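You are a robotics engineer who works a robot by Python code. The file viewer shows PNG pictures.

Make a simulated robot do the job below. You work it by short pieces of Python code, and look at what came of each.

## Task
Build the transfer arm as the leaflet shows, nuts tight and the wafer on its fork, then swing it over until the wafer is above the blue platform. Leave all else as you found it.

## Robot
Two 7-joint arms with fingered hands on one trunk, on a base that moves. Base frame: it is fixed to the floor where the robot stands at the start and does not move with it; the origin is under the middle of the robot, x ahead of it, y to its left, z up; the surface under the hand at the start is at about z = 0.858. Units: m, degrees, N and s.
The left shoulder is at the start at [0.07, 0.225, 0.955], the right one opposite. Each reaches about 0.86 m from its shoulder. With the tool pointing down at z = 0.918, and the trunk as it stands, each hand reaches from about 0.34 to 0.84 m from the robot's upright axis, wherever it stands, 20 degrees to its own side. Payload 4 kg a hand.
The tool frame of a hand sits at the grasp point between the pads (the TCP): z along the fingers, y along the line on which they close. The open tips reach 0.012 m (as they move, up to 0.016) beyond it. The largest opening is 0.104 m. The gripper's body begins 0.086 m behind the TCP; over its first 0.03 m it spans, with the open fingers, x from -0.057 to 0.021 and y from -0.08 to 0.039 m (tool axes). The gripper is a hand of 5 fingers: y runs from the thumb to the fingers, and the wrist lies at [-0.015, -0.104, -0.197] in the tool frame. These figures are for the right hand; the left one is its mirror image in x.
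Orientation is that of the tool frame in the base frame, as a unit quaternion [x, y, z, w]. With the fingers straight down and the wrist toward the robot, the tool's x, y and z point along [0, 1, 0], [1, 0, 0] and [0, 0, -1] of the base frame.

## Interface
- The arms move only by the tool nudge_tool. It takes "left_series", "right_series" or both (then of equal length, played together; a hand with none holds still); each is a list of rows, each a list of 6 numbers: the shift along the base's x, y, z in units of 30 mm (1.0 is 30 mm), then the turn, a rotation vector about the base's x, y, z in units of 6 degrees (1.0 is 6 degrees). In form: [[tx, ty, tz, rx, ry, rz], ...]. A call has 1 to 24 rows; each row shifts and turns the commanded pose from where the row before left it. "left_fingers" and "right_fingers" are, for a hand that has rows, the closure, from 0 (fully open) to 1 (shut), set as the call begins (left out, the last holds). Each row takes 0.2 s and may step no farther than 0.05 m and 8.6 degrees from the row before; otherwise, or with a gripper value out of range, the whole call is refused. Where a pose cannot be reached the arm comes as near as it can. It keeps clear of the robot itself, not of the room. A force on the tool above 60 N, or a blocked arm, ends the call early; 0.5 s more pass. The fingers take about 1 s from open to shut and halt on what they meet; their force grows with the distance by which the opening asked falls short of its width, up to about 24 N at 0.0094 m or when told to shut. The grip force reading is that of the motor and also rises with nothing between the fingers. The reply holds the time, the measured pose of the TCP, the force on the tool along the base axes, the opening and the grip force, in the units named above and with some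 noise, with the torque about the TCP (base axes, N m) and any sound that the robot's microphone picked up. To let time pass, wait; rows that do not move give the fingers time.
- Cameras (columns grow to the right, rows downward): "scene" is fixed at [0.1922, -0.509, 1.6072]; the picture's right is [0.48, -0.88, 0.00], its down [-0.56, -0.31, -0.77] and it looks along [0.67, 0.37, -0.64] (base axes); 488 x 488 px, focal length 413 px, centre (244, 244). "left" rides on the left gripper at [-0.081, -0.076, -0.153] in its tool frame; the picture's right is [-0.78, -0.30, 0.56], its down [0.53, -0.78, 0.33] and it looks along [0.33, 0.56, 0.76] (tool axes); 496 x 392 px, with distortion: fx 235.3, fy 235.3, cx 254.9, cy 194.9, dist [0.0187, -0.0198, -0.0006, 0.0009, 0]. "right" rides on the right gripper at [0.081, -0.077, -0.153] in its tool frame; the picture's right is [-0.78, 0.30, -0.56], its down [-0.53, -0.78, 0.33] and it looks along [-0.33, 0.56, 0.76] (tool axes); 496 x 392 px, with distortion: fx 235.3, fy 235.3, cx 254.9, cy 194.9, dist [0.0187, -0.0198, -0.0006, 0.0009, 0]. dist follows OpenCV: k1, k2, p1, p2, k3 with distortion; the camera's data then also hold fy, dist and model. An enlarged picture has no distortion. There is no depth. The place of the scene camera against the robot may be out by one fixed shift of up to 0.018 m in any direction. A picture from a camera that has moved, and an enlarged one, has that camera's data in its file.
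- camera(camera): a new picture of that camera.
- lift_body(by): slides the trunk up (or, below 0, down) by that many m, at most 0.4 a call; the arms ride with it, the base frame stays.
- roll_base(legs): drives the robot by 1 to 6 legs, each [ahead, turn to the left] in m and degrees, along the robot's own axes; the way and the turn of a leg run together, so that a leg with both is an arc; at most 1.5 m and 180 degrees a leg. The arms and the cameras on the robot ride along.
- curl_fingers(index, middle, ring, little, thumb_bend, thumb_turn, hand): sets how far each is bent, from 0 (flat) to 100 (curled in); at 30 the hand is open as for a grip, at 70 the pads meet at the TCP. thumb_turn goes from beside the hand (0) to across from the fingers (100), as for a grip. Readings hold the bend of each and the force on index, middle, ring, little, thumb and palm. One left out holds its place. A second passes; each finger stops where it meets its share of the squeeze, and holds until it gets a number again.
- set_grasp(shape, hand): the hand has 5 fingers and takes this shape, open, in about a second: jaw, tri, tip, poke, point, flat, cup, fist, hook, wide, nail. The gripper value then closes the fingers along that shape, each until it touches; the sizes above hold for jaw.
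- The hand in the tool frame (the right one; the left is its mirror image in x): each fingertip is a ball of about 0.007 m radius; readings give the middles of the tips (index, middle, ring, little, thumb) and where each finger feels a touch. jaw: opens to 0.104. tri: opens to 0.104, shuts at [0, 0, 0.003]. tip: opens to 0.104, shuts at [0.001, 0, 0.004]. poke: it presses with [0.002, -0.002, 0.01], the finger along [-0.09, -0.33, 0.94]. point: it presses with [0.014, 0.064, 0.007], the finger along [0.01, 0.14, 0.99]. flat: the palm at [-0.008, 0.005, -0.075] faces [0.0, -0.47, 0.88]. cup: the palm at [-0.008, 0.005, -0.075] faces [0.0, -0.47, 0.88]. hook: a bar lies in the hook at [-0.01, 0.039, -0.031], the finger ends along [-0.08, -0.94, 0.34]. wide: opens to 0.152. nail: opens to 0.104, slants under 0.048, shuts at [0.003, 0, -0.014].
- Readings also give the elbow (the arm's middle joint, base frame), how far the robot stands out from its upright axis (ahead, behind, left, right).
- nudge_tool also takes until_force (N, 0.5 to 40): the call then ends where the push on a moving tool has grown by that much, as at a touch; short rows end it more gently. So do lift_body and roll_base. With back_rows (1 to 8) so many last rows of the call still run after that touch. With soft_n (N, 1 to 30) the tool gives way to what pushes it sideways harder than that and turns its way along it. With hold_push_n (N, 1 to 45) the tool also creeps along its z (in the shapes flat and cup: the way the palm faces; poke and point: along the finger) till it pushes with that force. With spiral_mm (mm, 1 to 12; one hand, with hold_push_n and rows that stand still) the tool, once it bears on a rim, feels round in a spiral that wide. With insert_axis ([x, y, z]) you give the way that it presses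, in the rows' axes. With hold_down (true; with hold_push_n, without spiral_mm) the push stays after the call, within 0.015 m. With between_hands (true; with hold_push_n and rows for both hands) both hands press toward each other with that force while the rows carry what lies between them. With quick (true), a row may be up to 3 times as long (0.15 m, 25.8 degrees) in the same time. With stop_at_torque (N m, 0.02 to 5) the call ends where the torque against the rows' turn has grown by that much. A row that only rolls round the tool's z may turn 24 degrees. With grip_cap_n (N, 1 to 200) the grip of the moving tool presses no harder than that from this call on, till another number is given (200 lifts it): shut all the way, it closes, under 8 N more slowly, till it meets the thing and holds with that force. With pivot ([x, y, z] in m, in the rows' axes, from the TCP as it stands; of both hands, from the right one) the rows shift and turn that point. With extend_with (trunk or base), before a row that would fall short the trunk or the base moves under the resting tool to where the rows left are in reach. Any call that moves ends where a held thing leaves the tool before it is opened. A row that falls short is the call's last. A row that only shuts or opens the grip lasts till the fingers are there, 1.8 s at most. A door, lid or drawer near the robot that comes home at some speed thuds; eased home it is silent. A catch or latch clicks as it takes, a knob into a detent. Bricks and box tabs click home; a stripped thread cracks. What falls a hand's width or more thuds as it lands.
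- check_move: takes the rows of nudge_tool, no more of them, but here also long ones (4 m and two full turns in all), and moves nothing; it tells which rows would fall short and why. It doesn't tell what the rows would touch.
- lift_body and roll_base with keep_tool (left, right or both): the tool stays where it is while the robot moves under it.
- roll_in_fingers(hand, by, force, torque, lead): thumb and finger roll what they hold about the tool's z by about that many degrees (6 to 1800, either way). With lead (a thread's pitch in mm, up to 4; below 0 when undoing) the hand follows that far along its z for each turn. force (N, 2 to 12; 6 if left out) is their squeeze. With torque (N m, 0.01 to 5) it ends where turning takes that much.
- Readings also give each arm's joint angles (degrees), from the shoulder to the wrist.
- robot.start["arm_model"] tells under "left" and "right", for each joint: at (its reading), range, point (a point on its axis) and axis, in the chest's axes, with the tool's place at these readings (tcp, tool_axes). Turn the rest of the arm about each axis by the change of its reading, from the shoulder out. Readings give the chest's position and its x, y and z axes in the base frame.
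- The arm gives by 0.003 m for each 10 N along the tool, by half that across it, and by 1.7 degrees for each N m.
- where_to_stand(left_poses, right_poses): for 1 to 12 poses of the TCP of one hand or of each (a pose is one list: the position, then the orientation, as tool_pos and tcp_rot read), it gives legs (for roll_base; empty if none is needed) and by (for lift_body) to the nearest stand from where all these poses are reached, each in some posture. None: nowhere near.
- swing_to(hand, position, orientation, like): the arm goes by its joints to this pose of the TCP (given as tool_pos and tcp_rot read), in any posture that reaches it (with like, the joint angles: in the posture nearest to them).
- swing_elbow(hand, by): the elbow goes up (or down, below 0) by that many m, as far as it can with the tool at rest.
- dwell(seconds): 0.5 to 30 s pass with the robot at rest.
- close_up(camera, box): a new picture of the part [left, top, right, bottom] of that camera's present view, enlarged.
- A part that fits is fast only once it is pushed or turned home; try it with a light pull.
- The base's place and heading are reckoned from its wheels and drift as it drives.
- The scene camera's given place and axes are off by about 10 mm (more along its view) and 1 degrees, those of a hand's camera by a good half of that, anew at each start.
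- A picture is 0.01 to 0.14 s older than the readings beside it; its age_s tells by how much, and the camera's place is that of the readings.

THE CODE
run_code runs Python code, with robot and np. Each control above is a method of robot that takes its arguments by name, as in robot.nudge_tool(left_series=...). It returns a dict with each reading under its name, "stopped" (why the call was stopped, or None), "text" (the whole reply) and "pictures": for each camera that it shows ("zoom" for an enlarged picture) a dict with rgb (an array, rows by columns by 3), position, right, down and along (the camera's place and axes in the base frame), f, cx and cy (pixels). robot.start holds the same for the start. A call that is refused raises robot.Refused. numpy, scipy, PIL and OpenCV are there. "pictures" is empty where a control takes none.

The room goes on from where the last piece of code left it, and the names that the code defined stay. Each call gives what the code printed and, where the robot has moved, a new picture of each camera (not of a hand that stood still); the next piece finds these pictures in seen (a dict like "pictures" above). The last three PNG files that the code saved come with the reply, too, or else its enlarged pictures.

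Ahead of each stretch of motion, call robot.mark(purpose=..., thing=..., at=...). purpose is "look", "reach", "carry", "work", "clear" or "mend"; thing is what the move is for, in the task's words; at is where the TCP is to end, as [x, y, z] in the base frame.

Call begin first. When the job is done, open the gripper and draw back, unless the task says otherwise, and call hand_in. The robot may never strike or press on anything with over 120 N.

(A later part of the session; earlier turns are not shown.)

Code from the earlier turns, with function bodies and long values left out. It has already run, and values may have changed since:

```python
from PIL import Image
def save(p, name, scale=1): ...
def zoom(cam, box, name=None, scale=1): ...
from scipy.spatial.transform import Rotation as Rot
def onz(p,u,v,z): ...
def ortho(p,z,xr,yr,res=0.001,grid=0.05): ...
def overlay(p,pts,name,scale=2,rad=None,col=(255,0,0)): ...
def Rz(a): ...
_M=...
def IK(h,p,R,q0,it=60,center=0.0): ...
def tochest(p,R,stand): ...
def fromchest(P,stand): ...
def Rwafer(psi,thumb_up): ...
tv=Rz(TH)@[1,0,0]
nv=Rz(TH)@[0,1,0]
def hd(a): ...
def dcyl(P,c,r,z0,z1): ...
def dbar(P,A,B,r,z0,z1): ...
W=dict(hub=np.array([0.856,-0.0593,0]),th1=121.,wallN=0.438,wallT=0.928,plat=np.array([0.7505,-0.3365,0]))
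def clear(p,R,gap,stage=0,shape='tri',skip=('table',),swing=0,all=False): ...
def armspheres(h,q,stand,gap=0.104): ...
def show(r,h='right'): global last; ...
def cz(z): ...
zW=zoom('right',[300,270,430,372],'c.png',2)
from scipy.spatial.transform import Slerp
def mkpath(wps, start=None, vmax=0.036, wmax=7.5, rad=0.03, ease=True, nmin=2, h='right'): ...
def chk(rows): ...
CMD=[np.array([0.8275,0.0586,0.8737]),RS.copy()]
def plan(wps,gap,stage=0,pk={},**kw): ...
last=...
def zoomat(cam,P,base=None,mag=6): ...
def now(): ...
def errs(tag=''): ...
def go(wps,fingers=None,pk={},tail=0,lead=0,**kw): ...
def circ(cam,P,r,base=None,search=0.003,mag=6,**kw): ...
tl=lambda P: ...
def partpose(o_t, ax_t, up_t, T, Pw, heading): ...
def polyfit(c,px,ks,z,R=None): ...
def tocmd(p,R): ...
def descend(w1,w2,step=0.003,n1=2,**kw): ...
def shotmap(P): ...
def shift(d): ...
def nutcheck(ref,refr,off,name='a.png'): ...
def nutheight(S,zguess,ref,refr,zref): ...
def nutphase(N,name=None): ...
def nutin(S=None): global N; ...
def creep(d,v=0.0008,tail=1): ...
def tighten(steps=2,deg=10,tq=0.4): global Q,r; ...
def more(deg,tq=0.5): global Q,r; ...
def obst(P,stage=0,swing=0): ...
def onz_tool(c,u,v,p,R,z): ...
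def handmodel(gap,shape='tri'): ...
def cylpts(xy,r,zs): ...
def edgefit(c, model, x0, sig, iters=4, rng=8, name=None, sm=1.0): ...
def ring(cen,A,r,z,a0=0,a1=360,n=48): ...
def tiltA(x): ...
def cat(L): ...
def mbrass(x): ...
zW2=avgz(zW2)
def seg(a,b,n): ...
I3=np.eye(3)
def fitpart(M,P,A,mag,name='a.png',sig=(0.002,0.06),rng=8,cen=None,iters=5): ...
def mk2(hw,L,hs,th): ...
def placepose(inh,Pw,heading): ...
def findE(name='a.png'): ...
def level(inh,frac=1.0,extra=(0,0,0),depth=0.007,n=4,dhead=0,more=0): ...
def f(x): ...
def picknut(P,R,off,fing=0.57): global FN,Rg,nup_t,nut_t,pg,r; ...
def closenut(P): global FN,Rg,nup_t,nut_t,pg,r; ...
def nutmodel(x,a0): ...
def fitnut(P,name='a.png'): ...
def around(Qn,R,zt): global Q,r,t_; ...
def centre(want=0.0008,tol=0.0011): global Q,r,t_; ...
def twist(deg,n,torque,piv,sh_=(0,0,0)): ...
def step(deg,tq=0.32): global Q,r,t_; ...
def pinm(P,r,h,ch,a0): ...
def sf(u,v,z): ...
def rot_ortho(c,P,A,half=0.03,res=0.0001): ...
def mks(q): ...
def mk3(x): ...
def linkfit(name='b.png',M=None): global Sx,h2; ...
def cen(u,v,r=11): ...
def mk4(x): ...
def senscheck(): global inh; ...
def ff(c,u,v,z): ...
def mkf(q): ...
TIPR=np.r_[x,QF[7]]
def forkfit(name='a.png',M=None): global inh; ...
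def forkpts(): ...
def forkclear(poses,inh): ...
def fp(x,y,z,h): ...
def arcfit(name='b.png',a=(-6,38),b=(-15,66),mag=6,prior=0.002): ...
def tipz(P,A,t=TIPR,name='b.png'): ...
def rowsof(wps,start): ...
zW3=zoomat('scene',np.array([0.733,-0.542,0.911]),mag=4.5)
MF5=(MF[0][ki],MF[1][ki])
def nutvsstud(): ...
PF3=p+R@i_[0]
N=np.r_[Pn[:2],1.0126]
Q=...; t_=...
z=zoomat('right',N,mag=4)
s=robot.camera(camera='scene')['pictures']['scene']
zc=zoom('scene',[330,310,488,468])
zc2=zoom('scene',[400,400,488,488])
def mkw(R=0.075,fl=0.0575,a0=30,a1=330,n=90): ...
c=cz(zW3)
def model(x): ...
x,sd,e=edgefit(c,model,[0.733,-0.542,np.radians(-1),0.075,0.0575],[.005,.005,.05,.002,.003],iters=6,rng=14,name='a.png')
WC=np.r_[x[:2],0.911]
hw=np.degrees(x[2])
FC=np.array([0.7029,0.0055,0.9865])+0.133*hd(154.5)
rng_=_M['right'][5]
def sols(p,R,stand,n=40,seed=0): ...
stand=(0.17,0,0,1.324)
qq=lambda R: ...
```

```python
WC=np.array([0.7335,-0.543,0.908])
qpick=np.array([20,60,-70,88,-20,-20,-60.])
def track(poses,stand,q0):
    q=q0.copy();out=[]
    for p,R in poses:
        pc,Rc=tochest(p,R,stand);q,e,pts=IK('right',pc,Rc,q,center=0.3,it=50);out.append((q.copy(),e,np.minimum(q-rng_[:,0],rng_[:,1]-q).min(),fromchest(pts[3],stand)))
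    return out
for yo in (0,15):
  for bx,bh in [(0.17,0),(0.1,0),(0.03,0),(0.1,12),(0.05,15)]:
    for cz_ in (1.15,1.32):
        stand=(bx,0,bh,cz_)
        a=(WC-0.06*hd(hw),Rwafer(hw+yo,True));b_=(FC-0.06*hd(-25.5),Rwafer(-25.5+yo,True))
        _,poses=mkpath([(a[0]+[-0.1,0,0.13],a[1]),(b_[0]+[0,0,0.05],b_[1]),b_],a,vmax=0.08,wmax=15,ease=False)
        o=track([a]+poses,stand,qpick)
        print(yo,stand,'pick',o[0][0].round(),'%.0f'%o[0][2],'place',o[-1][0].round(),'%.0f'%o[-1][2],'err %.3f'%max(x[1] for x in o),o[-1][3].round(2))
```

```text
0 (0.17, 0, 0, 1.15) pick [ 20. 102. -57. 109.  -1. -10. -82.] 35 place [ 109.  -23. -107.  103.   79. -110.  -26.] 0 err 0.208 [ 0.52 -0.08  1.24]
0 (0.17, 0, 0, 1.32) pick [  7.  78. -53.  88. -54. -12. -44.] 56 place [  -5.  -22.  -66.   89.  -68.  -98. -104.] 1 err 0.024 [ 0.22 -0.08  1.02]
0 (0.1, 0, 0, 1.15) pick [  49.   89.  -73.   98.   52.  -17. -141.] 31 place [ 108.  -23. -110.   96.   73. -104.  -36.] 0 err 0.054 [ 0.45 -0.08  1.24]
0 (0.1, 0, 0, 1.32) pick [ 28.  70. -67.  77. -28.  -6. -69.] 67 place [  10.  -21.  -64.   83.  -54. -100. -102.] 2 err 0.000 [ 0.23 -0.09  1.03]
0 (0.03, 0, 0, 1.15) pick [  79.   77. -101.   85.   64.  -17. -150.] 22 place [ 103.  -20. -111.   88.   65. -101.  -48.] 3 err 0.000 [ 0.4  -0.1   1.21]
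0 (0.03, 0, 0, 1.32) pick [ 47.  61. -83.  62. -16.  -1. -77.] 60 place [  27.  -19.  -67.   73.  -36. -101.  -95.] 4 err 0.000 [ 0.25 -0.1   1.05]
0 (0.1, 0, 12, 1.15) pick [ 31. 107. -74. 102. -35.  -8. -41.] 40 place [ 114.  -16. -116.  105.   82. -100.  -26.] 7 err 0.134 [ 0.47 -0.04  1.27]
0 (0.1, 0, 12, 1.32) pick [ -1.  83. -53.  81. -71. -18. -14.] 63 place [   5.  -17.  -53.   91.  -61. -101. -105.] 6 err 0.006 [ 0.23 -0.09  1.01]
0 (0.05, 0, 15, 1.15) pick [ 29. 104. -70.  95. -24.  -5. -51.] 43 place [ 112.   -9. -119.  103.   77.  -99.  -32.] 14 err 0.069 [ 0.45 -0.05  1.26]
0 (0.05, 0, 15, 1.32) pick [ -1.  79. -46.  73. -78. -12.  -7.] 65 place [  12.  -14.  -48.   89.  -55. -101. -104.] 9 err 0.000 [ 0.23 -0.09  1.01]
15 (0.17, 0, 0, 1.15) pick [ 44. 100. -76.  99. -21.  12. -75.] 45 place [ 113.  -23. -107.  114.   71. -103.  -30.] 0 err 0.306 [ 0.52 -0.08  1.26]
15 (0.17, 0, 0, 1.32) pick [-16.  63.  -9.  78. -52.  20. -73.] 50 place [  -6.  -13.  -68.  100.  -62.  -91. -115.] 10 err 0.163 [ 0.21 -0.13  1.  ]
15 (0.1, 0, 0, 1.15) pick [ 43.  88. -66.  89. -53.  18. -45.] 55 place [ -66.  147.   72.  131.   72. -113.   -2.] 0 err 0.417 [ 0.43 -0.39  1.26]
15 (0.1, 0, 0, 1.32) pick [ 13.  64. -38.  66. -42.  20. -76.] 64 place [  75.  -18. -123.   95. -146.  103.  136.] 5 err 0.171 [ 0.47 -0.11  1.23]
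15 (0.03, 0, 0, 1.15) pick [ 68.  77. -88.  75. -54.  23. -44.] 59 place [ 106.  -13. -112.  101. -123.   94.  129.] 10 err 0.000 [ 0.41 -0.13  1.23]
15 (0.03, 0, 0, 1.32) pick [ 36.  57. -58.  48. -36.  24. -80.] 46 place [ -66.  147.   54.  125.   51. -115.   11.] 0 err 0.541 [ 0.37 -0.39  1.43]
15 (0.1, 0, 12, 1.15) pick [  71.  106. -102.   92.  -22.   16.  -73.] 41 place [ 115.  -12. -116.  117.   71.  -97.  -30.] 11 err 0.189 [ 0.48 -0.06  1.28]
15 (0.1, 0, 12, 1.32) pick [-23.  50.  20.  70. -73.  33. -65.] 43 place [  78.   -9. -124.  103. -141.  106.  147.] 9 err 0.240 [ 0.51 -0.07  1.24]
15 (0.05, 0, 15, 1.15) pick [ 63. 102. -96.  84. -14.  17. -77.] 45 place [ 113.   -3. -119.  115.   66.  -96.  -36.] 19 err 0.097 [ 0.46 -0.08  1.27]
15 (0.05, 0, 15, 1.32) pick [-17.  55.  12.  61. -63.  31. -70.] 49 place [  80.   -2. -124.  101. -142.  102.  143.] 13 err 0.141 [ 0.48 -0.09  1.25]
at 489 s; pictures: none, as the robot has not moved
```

```python
qpl=np.array([106,-13,-112,101,57,-94,-51.])
for yo in (12,20):
  for bx,bh in [(0.08,0),(0.02,0),(-0.04,0),(0.08,10),(0.02,10)]:
    for cz_ in (1.05,1.15,1.25):
        stand=(bx,0,bh,cz_)
        a=(WC-0.056*hd(hw),Rwafer(hw+yo,True));b_=(FC-0.056*hd(-25.5),Rwafer(-25.5+yo,True))
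        _,poses=mkpath([(b_[0]+[0,0,0.05],b_[1]),(a[0]+[-0.08,0,0.13],a[1]),a],b_,vmax=0.04,wmax=15,ease=False)
        o=track([b_]+poses,stand,qpl)
        print(yo,stand,'place',o[0][0].round(),'%.0f'%o[0][2],o[0][3].round(2),'pick',o[-1][0].round(),'%.0f'%o[-1][2],'err %.3f'%max(x[1] for x in o))
save(zW,'a.png',2);save(zW2,'b.png',2)
```

```text
12 (0.08, 0, 0, 1.05) place [ 126.  -15. -104.  105.   78.  -94.  -49.] 8 [ 0.41 -0.12  1.23] pick [  69.   90.  -76.   92.  102.  -31. -172.] 0 err 0.085
12 (0.08, 0, 0, 1.15) place [ 108.  -18. -111.  104.   64.  -98.  -43.] 5 [ 0.44 -0.11  1.24] pick [-50. 104.  14.  86.   0.   9. -83.] 16 err 0.026
12 (0.08, 0, 0, 1.25) place [  84.  -16. -114.   98.   41. -106.  -47.] 7 [ 0.46 -0.12  1.21] pick [ 17.  71. -38.  76. -67.  18. -44.] 68 err 0.000
12 (0.02, 0, 0, 1.05) place [ 119.  -11. -106.   97.   70.  -93.  -59.] 12 [ 0.37 -0.14  1.2 ] pick [  41.   74.  -34.   80.   89.  -44. -172.] 0 err 0.087
12 (0.02, 0, 0, 1.15) place [ 102.  -13. -110.   97.   55.  -97.  -54.] 10 [ 0.4  -0.13  1.21] pick [  29.   68.  -31.   75.   90.  -35. -172.] 0 err 0.113
12 (0.02, 0, 0, 1.25) place [  78.  -11. -108.   91.   31. -102.  -60.] 12 [ 0.4  -0.15  1.18] pick [  22.   55.  -23.   65.   90.  -31. -172.] 0 err 0.164
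12 (-0.04, 0, 0, 1.05) place [ 112.   -9. -104.   88.   63.  -92.  -69.] 14 [ 0.33 -0.15  1.17] pick [  59.   64.  -47.   65.   89.  -46. -172.] 0 err 0.106
12 (-0.04, 0, 0, 1.15) place [  95.   -9. -105.   87.   47.  -95.  -66.] 14 [ 0.35 -0.15  1.17] pick [  45.   58.  -39.   60.   90.  -38. -172.] 0 err 0.136
12 (-0.04, 0, 0, 1.25) place [ 72.  -8. -99.  81.  22. -97. -73.] 15 [ 0.34 -0.16  1.15] pick [  37.   47.  -28.   48.   90.  -35. -172.] 0 err 0.194
12 (0.08, 0, 10, 1.05) place [ 129.   -7. -109.  112.   82.  -94.  -43.] 16 [ 0.43 -0.11  1.25] pick [ 119.  109. -116.   96.   96.  -41. -172.] 0 err 0.093
12 (0.08, 0, 10, 1.15) place [ 113.  -11. -116.  111.   70.  -97.  -34.] 12 [ 0.47 -0.08  1.27] pick [ 43. 100. -77.  90. -13.  11. -76.] 47 err 0.088
12 (0.08, 0, 10, 1.25) place [  92.  -11. -121.  105.   52. -103.  -34.] 12 [ 0.49 -0.08  1.25] pick [  27.   89.  -73.   79.   41.   13. -131.] 41 err 0.042
12 (0.02, 0, 10, 1.05) place [ 123.   -2. -111.  106.   74.  -94.  -52.] 21 [ 0.4  -0.13  1.22] pick [ 105.   96. -110.   85.  105.  -33. -172.] 0 err 0.102
12 (0.02, 0, 10, 1.15) place [ 108.   -5. -116.  105.   61.  -96.  -45.] 18 [ 0.43 -0.11  1.24] pick [ 11.  91. -38.  79. -42.  16. -49.] 56 err 0.000
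12 (0.02, 0, 10, 1.25) place [  87.   -3. -116.   99.   43. -101.  -47.] 14 [ 0.44 -0.12  1.22] pick [ 24.  79. -57.  68. -16.  14. -80.] 66 err 0.000
20 (0.08, 0, 0, 1.05) place [ 125.  -11. -104.  111.   73.  -91.  -52.] 12 [ 0.41 -0.15  1.23] pick [  80.   90.  -88.   88.  119.  -35. -172.] 0 err 0.158
20 (0.08, 0, 0, 1.15) place [ 108.  -14. -111.  111.   57.  -96.  -46.] 9 [ 0.45 -0.13  1.24] pick [ 18.  79. -30.  80. -61.  31. -48.] 64 err 0.032
20 (0.08, 0, 0, 1.25) place [  81.  -11. -113.  104.   33. -104.  -53.] 11 [ 0.47 -0.14  1.19] pick [ 23.  71. -45.  69. -45.  26. -69.] 67 err 0.000
20 (0.02, 0, 0, 1.05) place [ 118.   -7. -104.  104.   65.  -90.  -62.] 16 [ 0.38 -0.17  1.2 ] pick [  33.   66.  -14.   75.   90.  -57. -172.] 0 err 0.142
20 (0.02, 0, 0, 1.15) place [ 101.   -8. -109.  103.   50.  -94.  -58.] 15 [ 0.41 -0.16  1.21] pick [  23.   59.  -11.   71.   90.  -49. -172.] 0 err 0.174
20 (0.02, 0, 0, 1.25) place [  75.   -5. -106.   97.   24. -100.  -67.] 15 [ 0.4  -0.17  1.16] pick [  20.   49.   -9.   61.   90.  -44. -172.] 0 err 0.222
20 (-0.04, 0, 0, 1.05) place [ 111.   -4. -102.   94.   58.  -88.  -73.] 19 [ 0.34 -0.18  1.16] pick [  53.   59.  -31.   59.   90.  -57. -172.] 0 err 0.160
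20 (-0.04, 0, 0, 1.15) place [  94.   -4. -104.   94.   42.  -91.  -71.] 19 [ 0.36 -0.18  1.17] pick [  41.   53.  -24.   55.   90.  -50. -172.] 0 err 0.193
20 (-0.04, 0, 0, 1.25) place [ 70.  -3. -98.  88.  18. -93. -79.] 20 [ 0.34 -0.19  1.14] pick [  37.   43.  -17.   43.   90.  -46. -172.] 0 err 0.247
20 (0.08, 0, 10, 1.05) place [ 128.   -3. -108.  118.   77.  -92.  -46.] 20 [ 0.44 -0.13  1.25] pick [ 143.  114. -128.   91.   97.  -55. -172.] 0 err 0.143
20 (0.08, 0, 10, 1.15) place [ 113.   -8. -116.  117.   63.  -95.  -37.] 15 [ 0.48 -0.1   1.27] pick [ 42.  99. -76.  84.  -7.  22. -87.] 48 err 0.098
20 (0.08, 0, 10, 1.25) place [  90.   -7. -120.  111.   44. -103.  -39.] 12 [ 0.5  -0.1   1.24] pick [  21.   87.  -65.   73.   19.   23. -115.] 57 err 0.046
20 (0.02, 0, 10, 1.05) place [ 122.    2. -109.  112.   69.  -91.  -56.] 24 [ 0.41 -0.15  1.22] pick [ 134.   98. -134.   81.  113.  -41. -172.] 0 err 0.161
20 (0.02, 0, 10, 1.15) place [ 106.   -0. -115.  111.   55.  -94.  -49.] 21 [ 0.44 -0.13  1.24] pick [ 29.  89. -53.  72. -30.  27. -68.] 58 err 0.001
20 (0.02, 0, 10, 1.25) place [  84.    2. -114.  105.   34. -100.  -53.] 15 [ 0.45 -0.14  1.21] pick [ 23.  77. -53.  60. -19.  27. -86.] 58 err 0.000
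at 489 s; pictures: a.png, b.png
```

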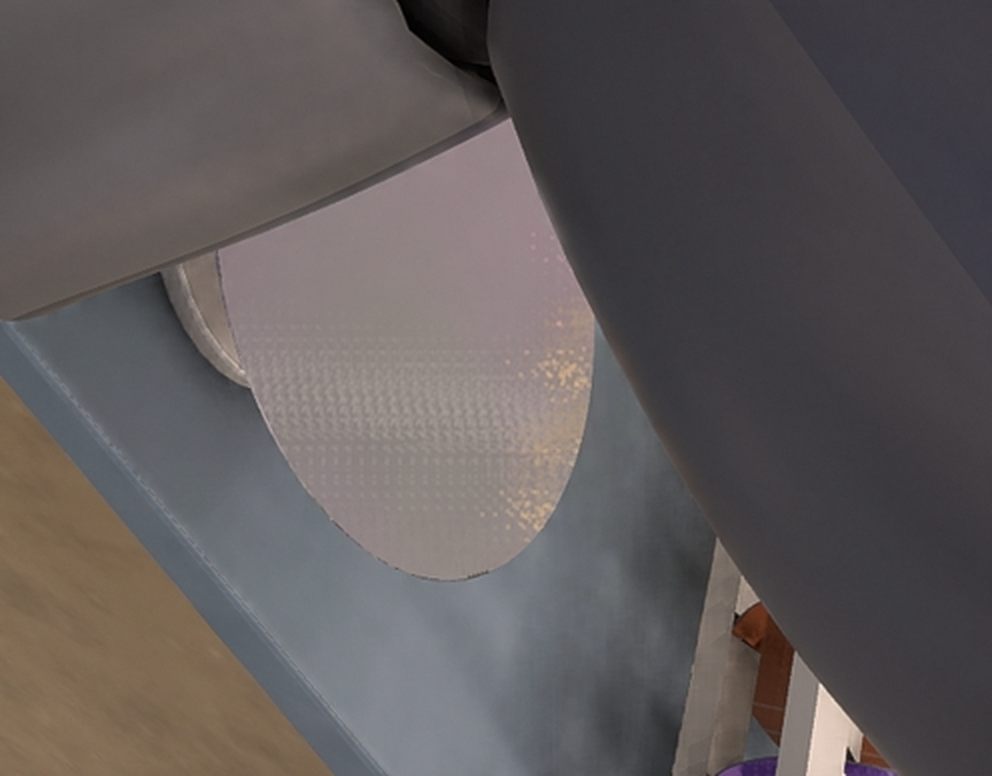

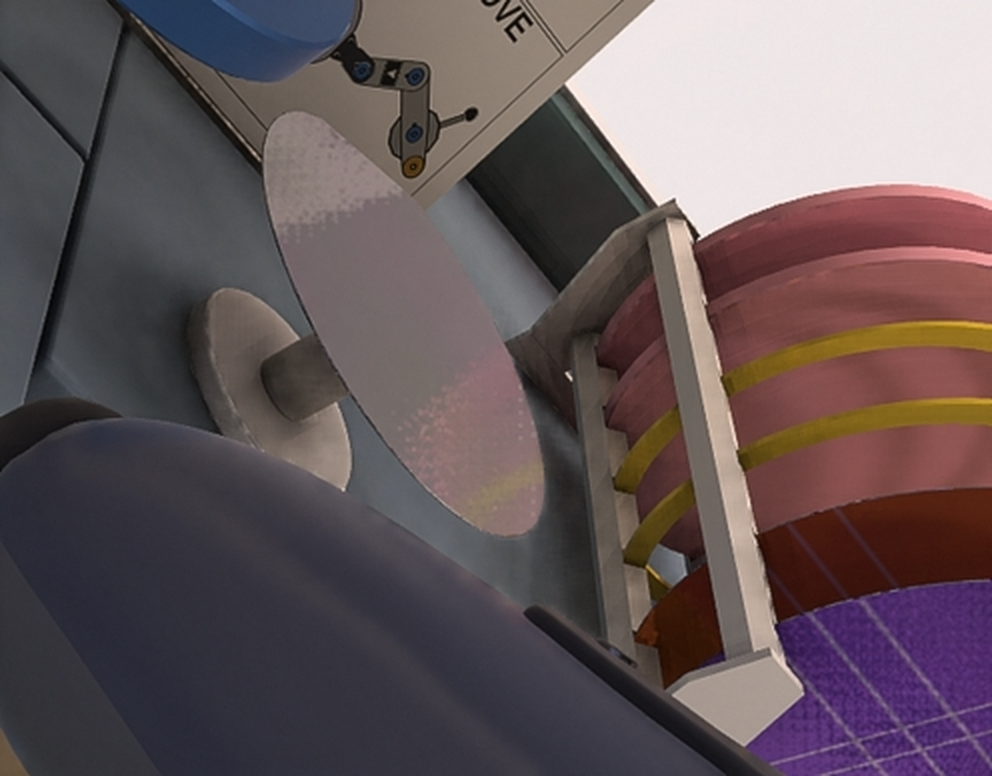

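```python
cur_stand=(0.1702,0.0,-0.1,1.324)
def emu(p,R,stand):
    pc,Rc=tochest(p,R,stand);Q=Rz(cur_stand[2]);return Q@pc+[cur_stand[0],cur_stand[1],cur_stand[3]],Q@Rc
def slerpR(Ra,Rb,u): return Slerp([0,1],Rot.from_matrix([Ra,Rb]))(u).as_matrix()
def testpath(stand,yo,pitch=0):
    p0,R0=now()
    a=(WC-0.056*hd(hw),Rwafer(hw+yo,True));b_=(FC-0.056*hd(-25.5),Rwafer(-25.5+yo,True)@Rot.from_euler('x',pitch,degrees=True).as_matrix())
    f=a[1][:,2];g=b_[1][:,2]
    W_=[(a[0]-0.12*f+[0,0,0.06],a[1]),(a[0]-0.05*f,a[1]),a,(a[0]+[0,0,0.05],a[1]),(a[0]+[-0.1,0.05,0.14],a[1]),(b_[0]+[0,0,0.06],b_[1]),b_,(b_[0]-0.05*g,b_[1])]
    E_=[emu(p,R,stand) for p,R in W_]
    st_=(p0+[0,0,0.06],R0)
    mid=((st_[0]+E_[0][0])/2+[0,0,0.08],slerpR(R0,E_[0][1],0.5))
    t=chk(rowsof([st_,mid]+E_,(p0,R0))).split('right fingertips')[0]
    print(stand,yo,pitch,'rot %.0f'%np.degrees(Rot.from_matrix(E_[0][1]@R0.T).magnitude()),t)
for stand in [(0.02,-0.013,10,1.324),(0.02,-0.013,10,1.2),(0.08,-0.01,12,1.324),(0.08,-0.01,12,1.2),(0.02,0,0,1.2),(0.02,0,0,1.324),(0.02,-0.02,17,1.324)]:
    for yo in (18,):
        testpath(stand,yo)
```

```text
(0.02, -0.013, 10, 1.324) 18 0 rot 165 every row is in reach

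(0.02, -0.013, 10, 1.2) 18 0 rot 165 right hand would fall short: row 8, 9, 10 (row 8: joint 4 at its end (1 is at the shoulder); short by 0.315 m and 13.0 degrees; another posture of the arm reaches the last pose; with extend_with the robot looks for a place from which the rows are in reach)

(0.08, -0.01, 12, 1.324) 18 0 rot 163 right hand would fall short: row 8 (row 8: joint 4 at its end (1 is at the shoulder); short by 0.333 m and 14.0 degrees; another posture of the arm reaches the last pose; with extend_with the robot looks for a place from which the rows are in reach)

(0.08, -0.01, 12, 1.2) 18 0 rot 163 right hand would fall short: row 8, 9, 10 (row 8: joint 4 at its end (1 is at the shoulder); short by 0.436 m and 18.0 degrees; another posture of the arm reaches the last pose; with extend_with the robot looks for a place from which the rows are in reach)

(0.02, 0, 0, 1.2) 18 0 rot 172 right hand would fall short: row 3, 4, 5, 6, 7 (row 3: joint 7 at its end (1 is at the shoulder); short by 0.07 m and 20.0 degrees; another posture of the arm reaches the last pose; with extend_with the robot looks for a place from which the rows are in reach)

(0.02, 0, 0, 1.324) 18 0 rot 172 right hand would fall short: row 3, 4, 5, 6, 7 (row 3: joint 7 at its end (1 is at the shoulder); short by 0.083 m and 22.0 degrees; another posture of the arm reaches the last pose; with extend_with the robot looks for a place from which the rows are in reach)

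(0.02, -0.02, 17, 1.324) 18 0 rot 160 every row is in reach
at 489 s; pictures: scene
```

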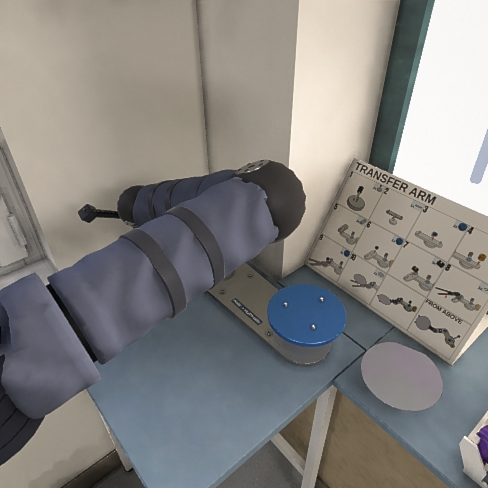

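```python
for stand in [(0.02,-0.016,12,1.324),(0.02,-0.02,16,1.324)]:
    for yo,pt in [(18,8),(18,-8),(10,0),(10,-8),(10,8),(25,0),(2,0)]:
        testpath(stand,yo,pt)
    S=armspheres('left',np.array(last['left_joint angles']),stand);P=S[:,:3]
    print('left arm n max',(P@nv+S[:,3]).max(),'zmin',(P[:,2]-S[:,3]).min())
    a=(WC-0.056*hd(hw),Rwafer(hw+16,True));b_=(FC-0.056*hd(-25.5),Rwafer(-25.5+16,True))
    for nm,(p,R) in [('pick',a),('place',b_)]:
        for o in sols(p,R,stand,30)[:4]: print('   ',nm,o[0].round(),'margin %.0f'%o[1],o[2].round(2))
```

```text
(0.02, -0.016, 12, 1.324) 18 8 rot 163 every row is in reach

(0.02, -0.016, 12, 1.324) 18 -8 rot 163 every row is in reach

(0.02, -0.016, 12, 1.324) 10 0 rot 158 every row is in reach

(0.02, -0.016, 12, 1.324) 10 -8 rot 158 every row is in reach

(0.02, -0.016, 12, 1.324) 10 8 rot 158 every row is in reach

(0.02, -0.016, 12, 1.324) 25 0 rot 168 every row is in reach

(0.02, -0.016, 12, 1.324) 2 0 rot 152 every row is in reach

left arm n max 0.37802332797562554 zmin 1.2640993762988648
    pick [  18.   70.  -53.   54.   -2.   21. -102.] margin 52 [ 0.25 -0.51  1.2 ]
    pick [ 12.  68. -42.  54. -15.  22. -94.] margin 52 [ 0.24 -0.51  1.19]
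    pick [  3.  44.  17.  54.  89. -43. 115.] margin 52 [ 0.21 -0.44  1.09]
    pick [  6.  64. -28.  54. -34.  24. -83.] margin 52 [ 0.23 -0.5   1.17]
    place [  79.   -5. -122.   92. -145.   95.  135.] margin 18 [ 0.44 -0.11  1.25]
    place [  20.   -5.  -57.   92.  -38.  -94. -108.] margin 18 [ 0.25 -0.15  1.02]
    place [  62.    3. -103.   92.   14. -104.  -63.] margin 11 [ 0.42 -0.16  1.16]
    place [  8. -14. -44.  92. 128.  83.  61.] margin 9 [ 0.17 -0.12  1.01]
(0.02, -0.02, 16, 1.324) 18 8 rot 161 every row is in reach

(0.02, -0.02, 16, 1.324) 18 -8 rot 161 every row is in reach

(0.02, -0.02, 16, 1.324) 10 0 rot 155 every row is in reach

(0.02, -0.02, 16, 1.324) 10 -8 rot 155 every row is in reach

(0.02, -0.02, 16, 1.324) 10 8 rot 155 every row is in reach

(0.02, -0.02, 16, 1.324) 25 0 rot 165 every row is in reach

(0.02, -0.02, 16, 1.324) 2 0 rot 150 every row is in reach

left arm n max 0.3813160397990293 zmin 1.2640993762988648
    pick [  3.  35.  40.  57.  72. -53. 113.] margin 55 [ 0.23 -0.4   1.06]
    pick [ -3.  42.  28.  57.  86. -45. 115.] margin 55 [ 0.22 -0.43  1.08]
    pick [ -4.  69. -25.  57. -15.  21. -95.] margin 55 [ 0.24 -0.51  1.19]
    pick [ -7.  65. -15.  57. -32.  23. -85.] margin 55 [ 0.23 -0.5   1.18]
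    place [  17.   -4.  -53.   95.  -41.  -94. -110.] margin 19 [ 0.24 -0.15  1.01]
    place [  80.   -1. -123.   95. -144.   97.  138.] margin 18 [ 0.45 -0.11  1.25]
    place [  67.    5. -109.   95.   21. -104.  -56.] margin 11 [ 0.44 -0.14  1.19]
    place [  7. -13. -41.  95. 127.  84.  61.] margin 10 [ 0.18 -0.12  1.01]
at 489 s; pictures: scene
```

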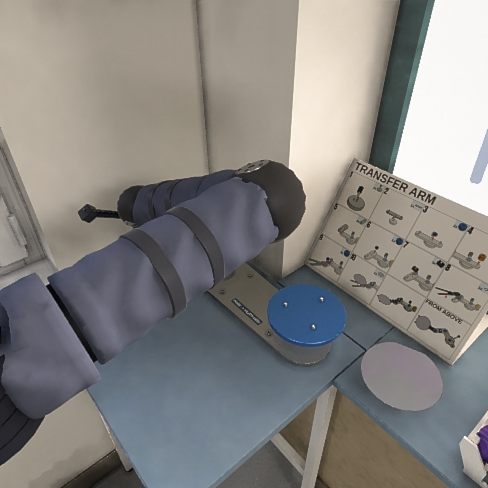

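```python
p,R=now();CMD[:]=now()
robot.mark(purpose='clear',thing='nut',at=(p+[0,0,0.065]).round(4).tolist())
r=robot.nudge_tool(right_series=[[0]*6]*2,right_fingers=0.63);show(r)
r=go([shift([0,0,0.025]),shift([-0.01,-0.02,0.075])],pk=dict(vmax=0.02),tail=1);CMD[:]=now()
p,R=now()
i_=fitpart(MF5,PF3+[0,0,0.001],Rz(154.5),3.0,rng=12,iters=6,name='b.png');PF4=p+R@i_[0];AF4=R@i_[1]
print('tips',tipz(PF4,AF4,name='c.png'))
try: print(tipz(PF4,AF4,TIPR*[1,-1,1],name='c.png'))
except Exception as e: print(e)
z=zoomat('right',np.array([0.75,0.01,0.99]),mag=2.2);save(z,'a.png',2)
```

```text
t 490.3 stopped None
  tool_pos [0.7026, 0.0045, 1.0096];  tcp_rot [0.513, 0.858, -0.001, -0.003];  contact_force [0.2, -0.1, 0.2];  moment [-0.01, 0.0, 0.02];  finger_gap 0.0393;  grasp_force 0.1;  finger forces [0.1, 0.0, 0.1, 0.0, 0.0, 0.0];  joint angles [95.5, 21.3, -116.8, 102.7, 50.1, -47.2, 74.9];  elbow [0.5531, -0.3287, 1.3384];
  > right joints allow a turn about the tool's z of: [140.0, -20.0]
t 492.9 stopped None
  tool_pos [0.6927, -0.0168, 1.0861];  tcp_rot [0.515, 0.857, -0.001, -0.004];  contact_force [0.9, -0.6, -0.5];  moment [0.01, -0.03, -0.03];  finger_gap 0.0393;  grasp_force 0.1;  finger forces [0.0, 0.1, 0.0, 0.1, 0.0, 0.0];  joint angles [105.7, 26.7, -115.1, 109.8, 60.9, -49.4, 69.9];  elbow [0.5325, -0.3577, 1.3946];
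  > right joints allow a turn about the tool's z of: [130.0, -200.0]
  now [ 0.6936 -0.017   1.0859] now-cmd mm [-0.6 -0.4  2. ] deg [-0.07  0.12 -0.42]
part at [0.7029 0.0049 0.981 ] heading 154.25 up [-0.39 -1.99] sd [0.24 0.25 0.56] [0.73 0.81 0.2 ] err 0.23
Traceback (most recent call last):
  File "code169", line 7, in <module>
    print('tips',tipz(PF4,AF4,name='c.png'))
                 ~~~~^^^^^^^^^^^^^^^^^^^^^^
  File "code144", line 7, in tipz
    zt=zoomat('right',P+A@t,mag=6);ct=cz(zt)
                                      ~~^^^^
  File "code21", line 13, in cz
    def cz(z): return corr(z,CAL[z['cam']])
                                 ~^^^^^^^
TypeError: 'NoneType' object is not subscriptable
at 493 s; pictures: scene, right, b.png
```

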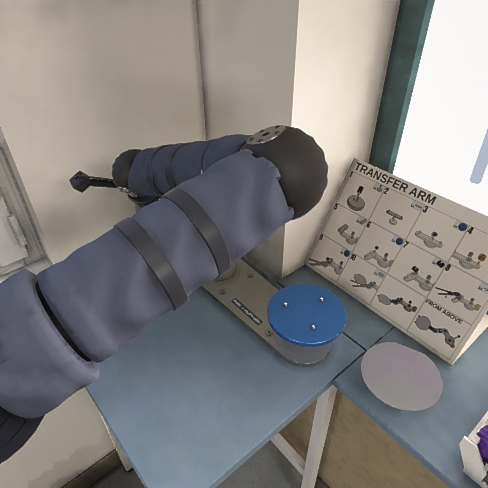

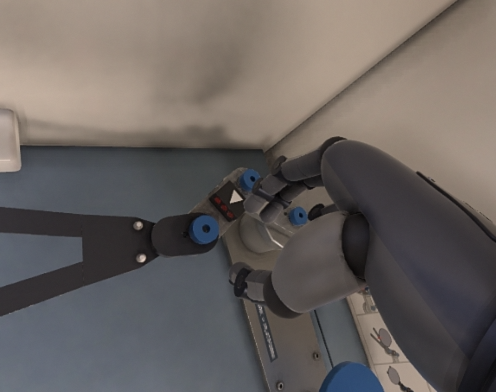

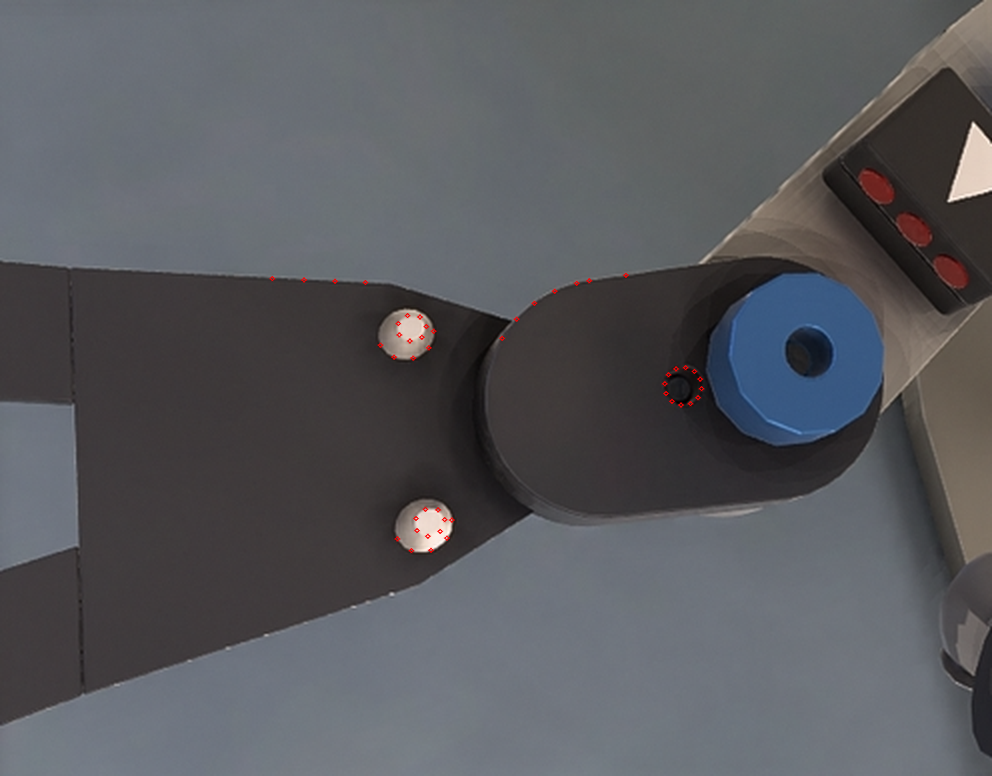

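```python
robot.mark(purpose='reach',thing='wafer',at=[0.678,-0.542,0.908])
r=robot.roll_base(legs=[[-0.15,12]]);show(r);print(r['text'].split('robot x')[1])
EPOCH=2;CMD[:]=now()
b=robot.camera(camera='right')['pictures']['right'];b['cam']='right'
pts=[PF4+Rz(154.3)@v for v in [TIPR,TIPR*[1,-1,1],[0.0569,0.01523,0.0091],[0.0569,-0.01523,0.0091]]]+[N]
overlay(cz(b),pts,'a.png',rad=0.002)
```

```text
t 494.7 stopped None
  tool_pos [0.5369, 0.0766, 1.0856];  tcp_rot [0.422, 0.907, 0.0, -0.001];  contact_force [-0.6, 0.5, 0.4];  moment [0.02, -0.04, -0.02];  finger_gap 0.0393;  grasp_force 0.0;  finger forces [0.0, 0.0, 0.0, 0.0, 0.0, 0.0];  joint angles [105.6, 26.6, -115.1, 109.8, 60.6, -49.5, 70.1];  elbow [0.4521, -0.2899, 1.3919];
, y, heading: [0.0241, -0.0146, 11.7]
stands out: [0.586, 0.27, 0.308, 0.429]
chest position: [0.0209, -0.0154, 1.3199]
chest axes: [[0.9795, 0.2015, 0.0013], [-0.2015, 0.9795, 0.0], [-0.0013, -0.0003, 1.0]]
at 495 s; pictures: scene, right, left, a.png
```

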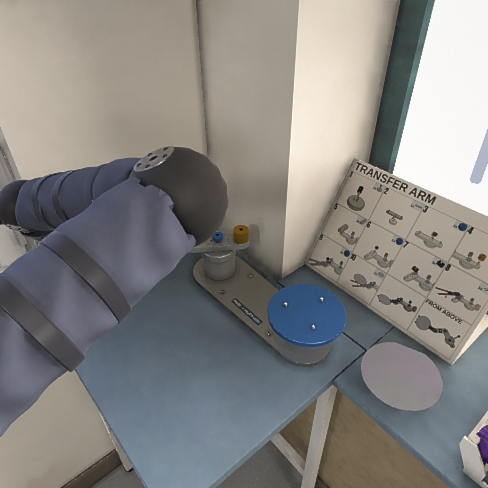

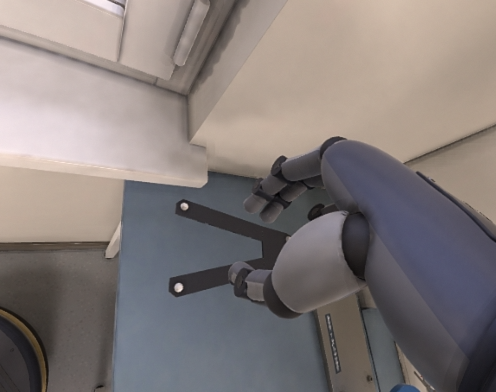

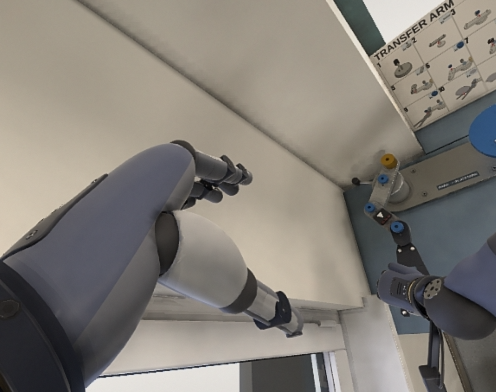

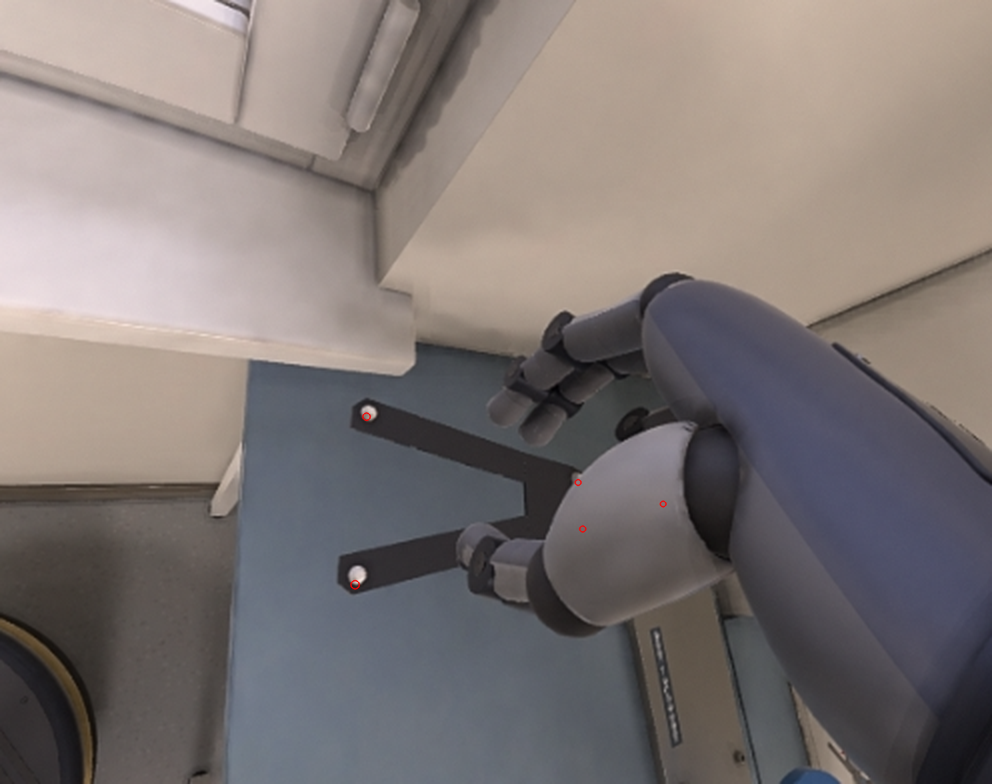

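```python
TIPRAYS={}
for k,v in [('R',TIPR),('L',TIPR*[1,-1,1])]:
    Q,rr,vis,(o,d),z=circ('right',PF4+Rz(154.3)@v+[0,0.003,0],0.0021,search=0.004,sign=-1,rtol=0.1);TIPRAYS[k]=[(o,d)];print(k,Q,rr);overlay(cz(z),[Q],'a.png' if k=='R' else 'b.png',rad=rr)
_obst=obst
def obst(P,stage=0,swing=0):
    D=_obst(P,stage,swing);t=P@tv;n=P@nv
    D['cass']=np.sqrt(np.maximum(0.82-t,0)**2+np.maximum(n+0.37,0)**2+np.maximum(P[:,2]-1.1,0)**2)
    if stage>=7:
        t1=W['th1']+swing;S=W['hub']+0.1*hd(t1)+0.1*hd(t1+68.2)
        D['nut3']=dcyl(P,S,0.014,0.99,1.013);h=t1+31.4;B=Rz(h)
        D['fork']=np.minimum.reduce([dbar(P,S,S+0.028*hd(h),0.022,0.982,0.995),dbar(P,S+0.06*hd(h),S+0.07*hd(h),0.03,0.982,0.992)]+[dbar(P,S+B@[0.1,s*0.0195,0],S+B@[0.204,s*0.041,0],0.0105,0.98,0.991) for s in (1,-1)])
    return D
yo=10;Rw=Rwafer(hw+yo,True);f=Rw[:,2]
GW=WC+Rz(hw)@[-0.056,0.002,0]
p0,R0=CMD
wps=[(np.array([0.56,-0.20,1.10]),slerpR(R0,Rw,0.5)),(GW-0.12*f+[0,0.03,0.09],slerpR(R0,Rw,0.93)),(GW-0.085*f+[0,0,0.012],Rw)]
pk=dict(vmax=0.04,wmax=8)
plan(wps,0.035,7,pk=pk,skip=())
print(clear(GW,Rw,0.035,7,skip=(),all=True),np.degrees(Rot.from_matrix(Rw@R0.T).as_rotvec()))
a=(GW,Rw);b_=(FC+Rz(-25.7)@[-0.056,0.002,0],Rwafer(-25.7+yo,True));g=b_[1][:,2]
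print(chk(rowsof(wps+[a,(a[0]+[0,0,0.05],a[1]),(a[0]+[-0.08,0.05,0.14],a[1]),(b_[0]+[0,0,0.06],b_[1]),b_,(b_[0]-0.06*g,b_[1])],tuple(CMD))))
print(clear(*b_,0.002,7,skip=(),all=True),clear(*b_,0.025,7,skip=(),all=True))
```

```text
R [0.5406 0.1327 0.9901] 0.002261534248032854
L [0.5048 0.0581 0.9901] 0.0022312163259612886
(0.0457, 'table', 21, 22) every row is in reach
 22
{'table': -0.003} [-103.4439  -47.1366  109.8037]
every row is in reach
right fingertips at the last pose, as now bent (base frame): [[0.478, 0.096, 0.96], [0.483, 0.113, 0.959], [0.429, 0.145, 0.993], [0.427, 0.158, 0.994], [0.478, 0.106, 1.013]]
{'fork': 0.007} {'fork': 0.012}
at 495 s; pictures: scene, a.png, b.png
```

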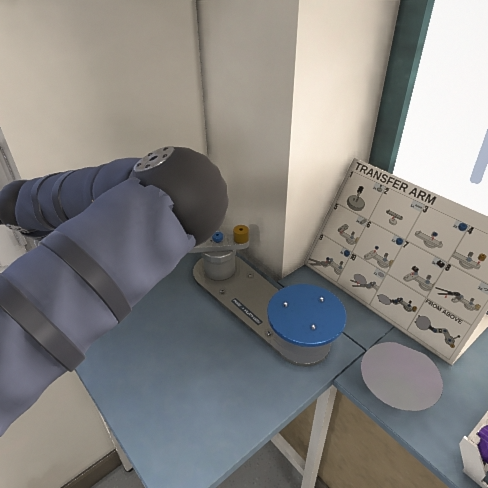

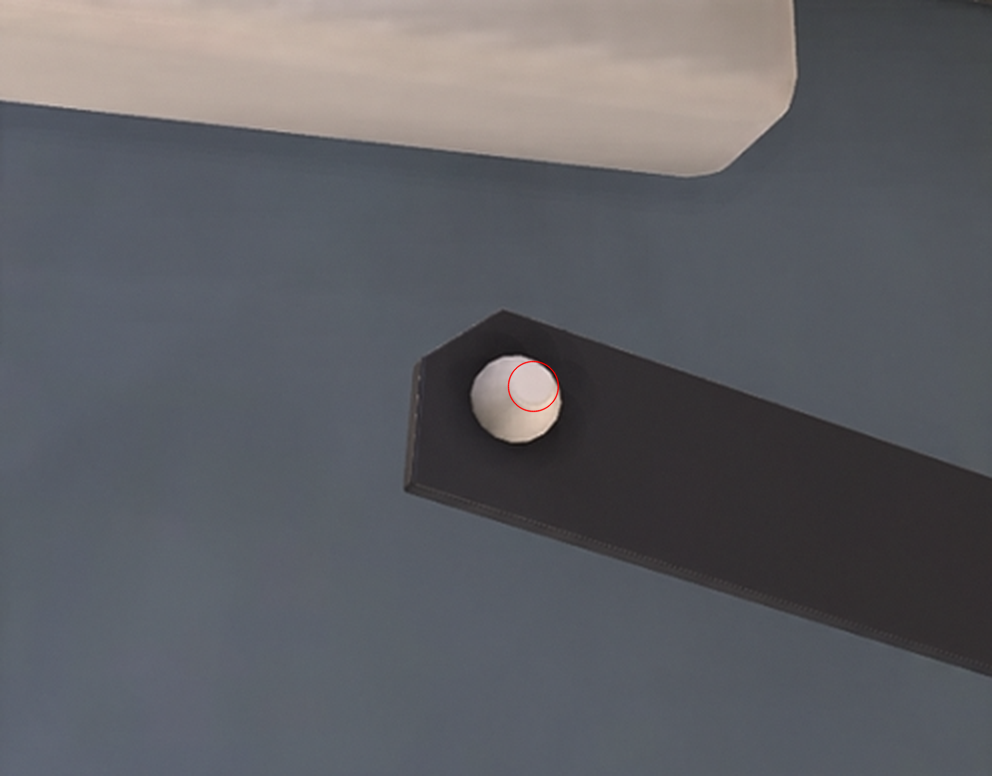

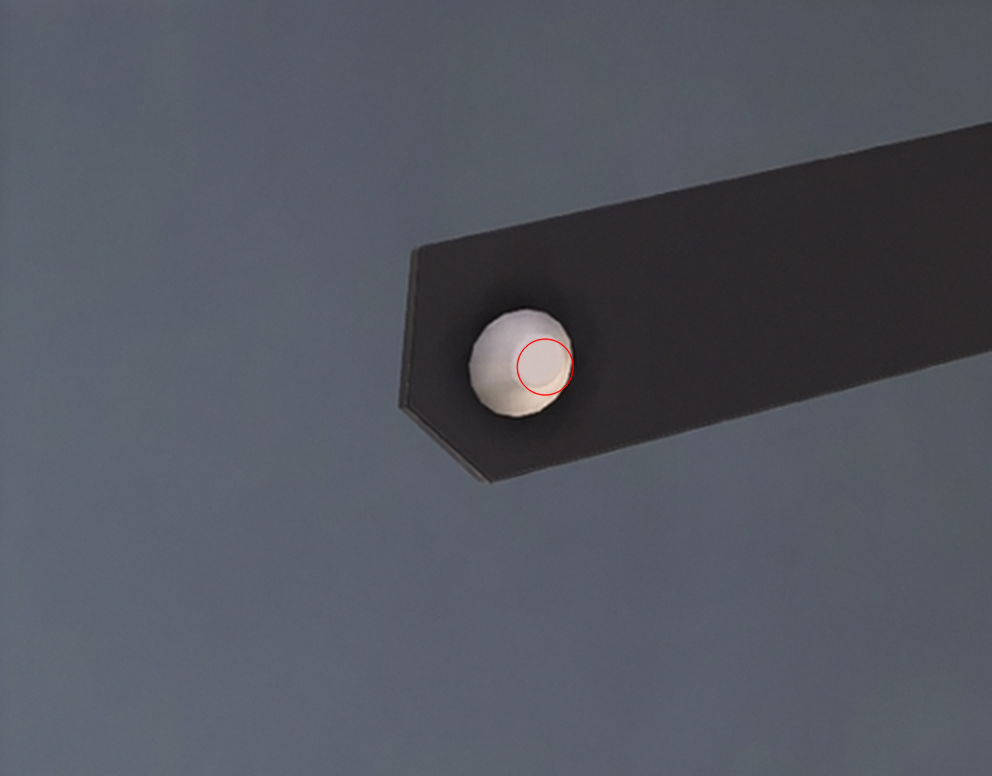

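```python
r=go(wps,fingers=0.76,pk=pk,tail=1)
print(r['right_fingertips'])
zW4=zoomat('right',WC,mag=2.6);save(zW4,'a.png',2)
```

```text
t 501.8 stopped None
  tool_pos [0.5943, -0.5529, 0.9208];  tcp_rot [0.538, -0.46, 0.458, -0.538];  contact_force [-1.2, 0.7, 0.6];  moment [-0.02, -0.01, 0.0];  finger_gap 0.0232;  grasp_force 0.0;  finger forces [0.0, 0.0, 0.1, 0.0, 0.0, 0.1];  joint angles [56.8, 85.7, -116.7, 77.6, -103.2, -23.1, 18.9];  elbow [0.2325, -0.5358, 1.2903];
  > right joints allow a turn about the tool's z of: [0.0, 0.0]
  now [ 0.5946 -0.5538  0.9211] now-cmd mm [ 1.  -0.9  1.1] deg [0.09 0.1  0.24]
[[0.0087, 0.0185, 0.004], [-0.0083, 0.0201, 0.0043], [-0.0253, -0.007, -0.055], [-0.0363, -0.0084, -0.0614], [-0.0002, -0.0214, 0.0029]]
at 502 s; pictures: scene, right, a.png
```

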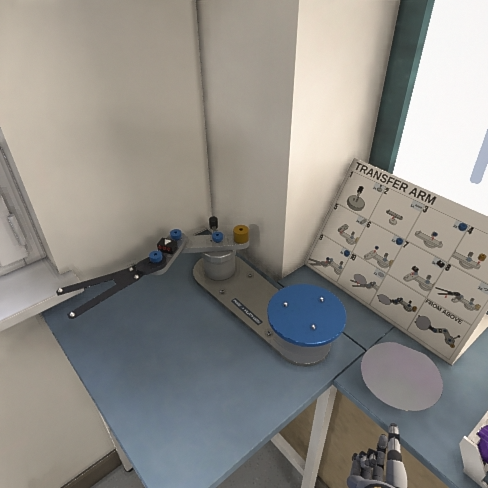

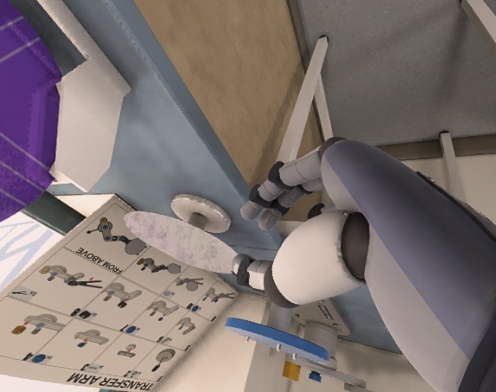

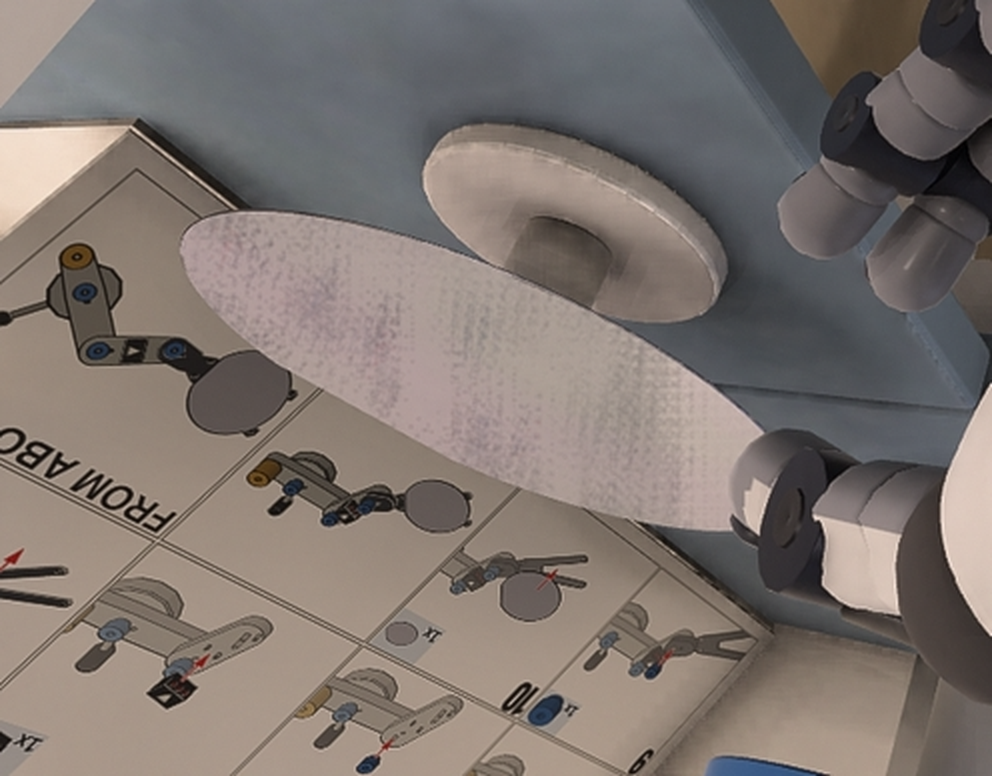

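```python
def wmodel(P,A,R=0.075,rngs=((30,330),),fl=True,n=120):
    L=[ring(np.zeros(3),I3,R,0,a,b,max(6,int(n*(b-a)/360))) for a,b in rngs]
    if fl:
        d=np.sqrt(R*R-0.0575**2/4);L.append(seg([d,-0.025,0],[d,0.025,0],20))
    M=cat(L);return P+M[0]@A.T,M[1]@A.T
c=cz(zW4)
overlay(c,wmodel(WC,Rz(hw))[0][::2],'b.png')
for R_ in (0.075,0.0745):
    mod=lambda x:wmodel(x[:3],Rz(np.degrees(x[3])),R_,((26,55),(125,334)))
    x,sd,e=edgefit(c,mod,np.r_[WC,np.radians(hw)],[.004,.004,.004,.02],iters=7,rng=14,name='a.png');print(R_,x,np.degrees(x[3]),sd,e)
for u,v in [(690,0),(830,200),(915,330),(985,400)]:
    P=onz(c,u/2,v/2,0.858);print(P,P@tv,P@nv)
for u,v in [(742,0),(850,150)]:
    P=onz(c,u/2,v/2,0.858);print('low',P,P@tv,P@nv)
# the fork from the scene camera, now unobstructed
zs=zoomat('scene',np.array([0.60,0.06,0.985]),mag=4);save(zs,'c.png',2)
```

```text
0.075 [ 0.7324 -0.5423  0.9099 -0.0131] -0.7515737327609285 [0.0004 0.0001 0.0001 0.0159] 0.25292441884912464
0.0745 [ 0.7307 -0.5431  0.9104 -0.0091] -0.5211701733711517 [0.0004 0.0001 0.0001 0.0185] 0.25827569944948886
[ 0.6363 -0.5821  0.858 ] 0.8053800701847398 -0.3083431655174016
[ 0.6589 -0.5225  0.858 ] 0.8045251943156178 -0.24463479515908387
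[ 0.6806 -0.4702  0.858 ] 0.8055477139170116 -0.1880655187304883
[ 0.6873 -0.4339  0.858 ] 0.7985159817555115 -0.1517879680366343
low [ 0.6264 -0.5771  0.858 ] 0.7942888902702684 -0.30734310206071586
low [ 0.6402 -0.5345  0.858 ] 0.7915029553602012 -0.26268166221636735
at 502 s; pictures: b.png, a.png, c.png
```

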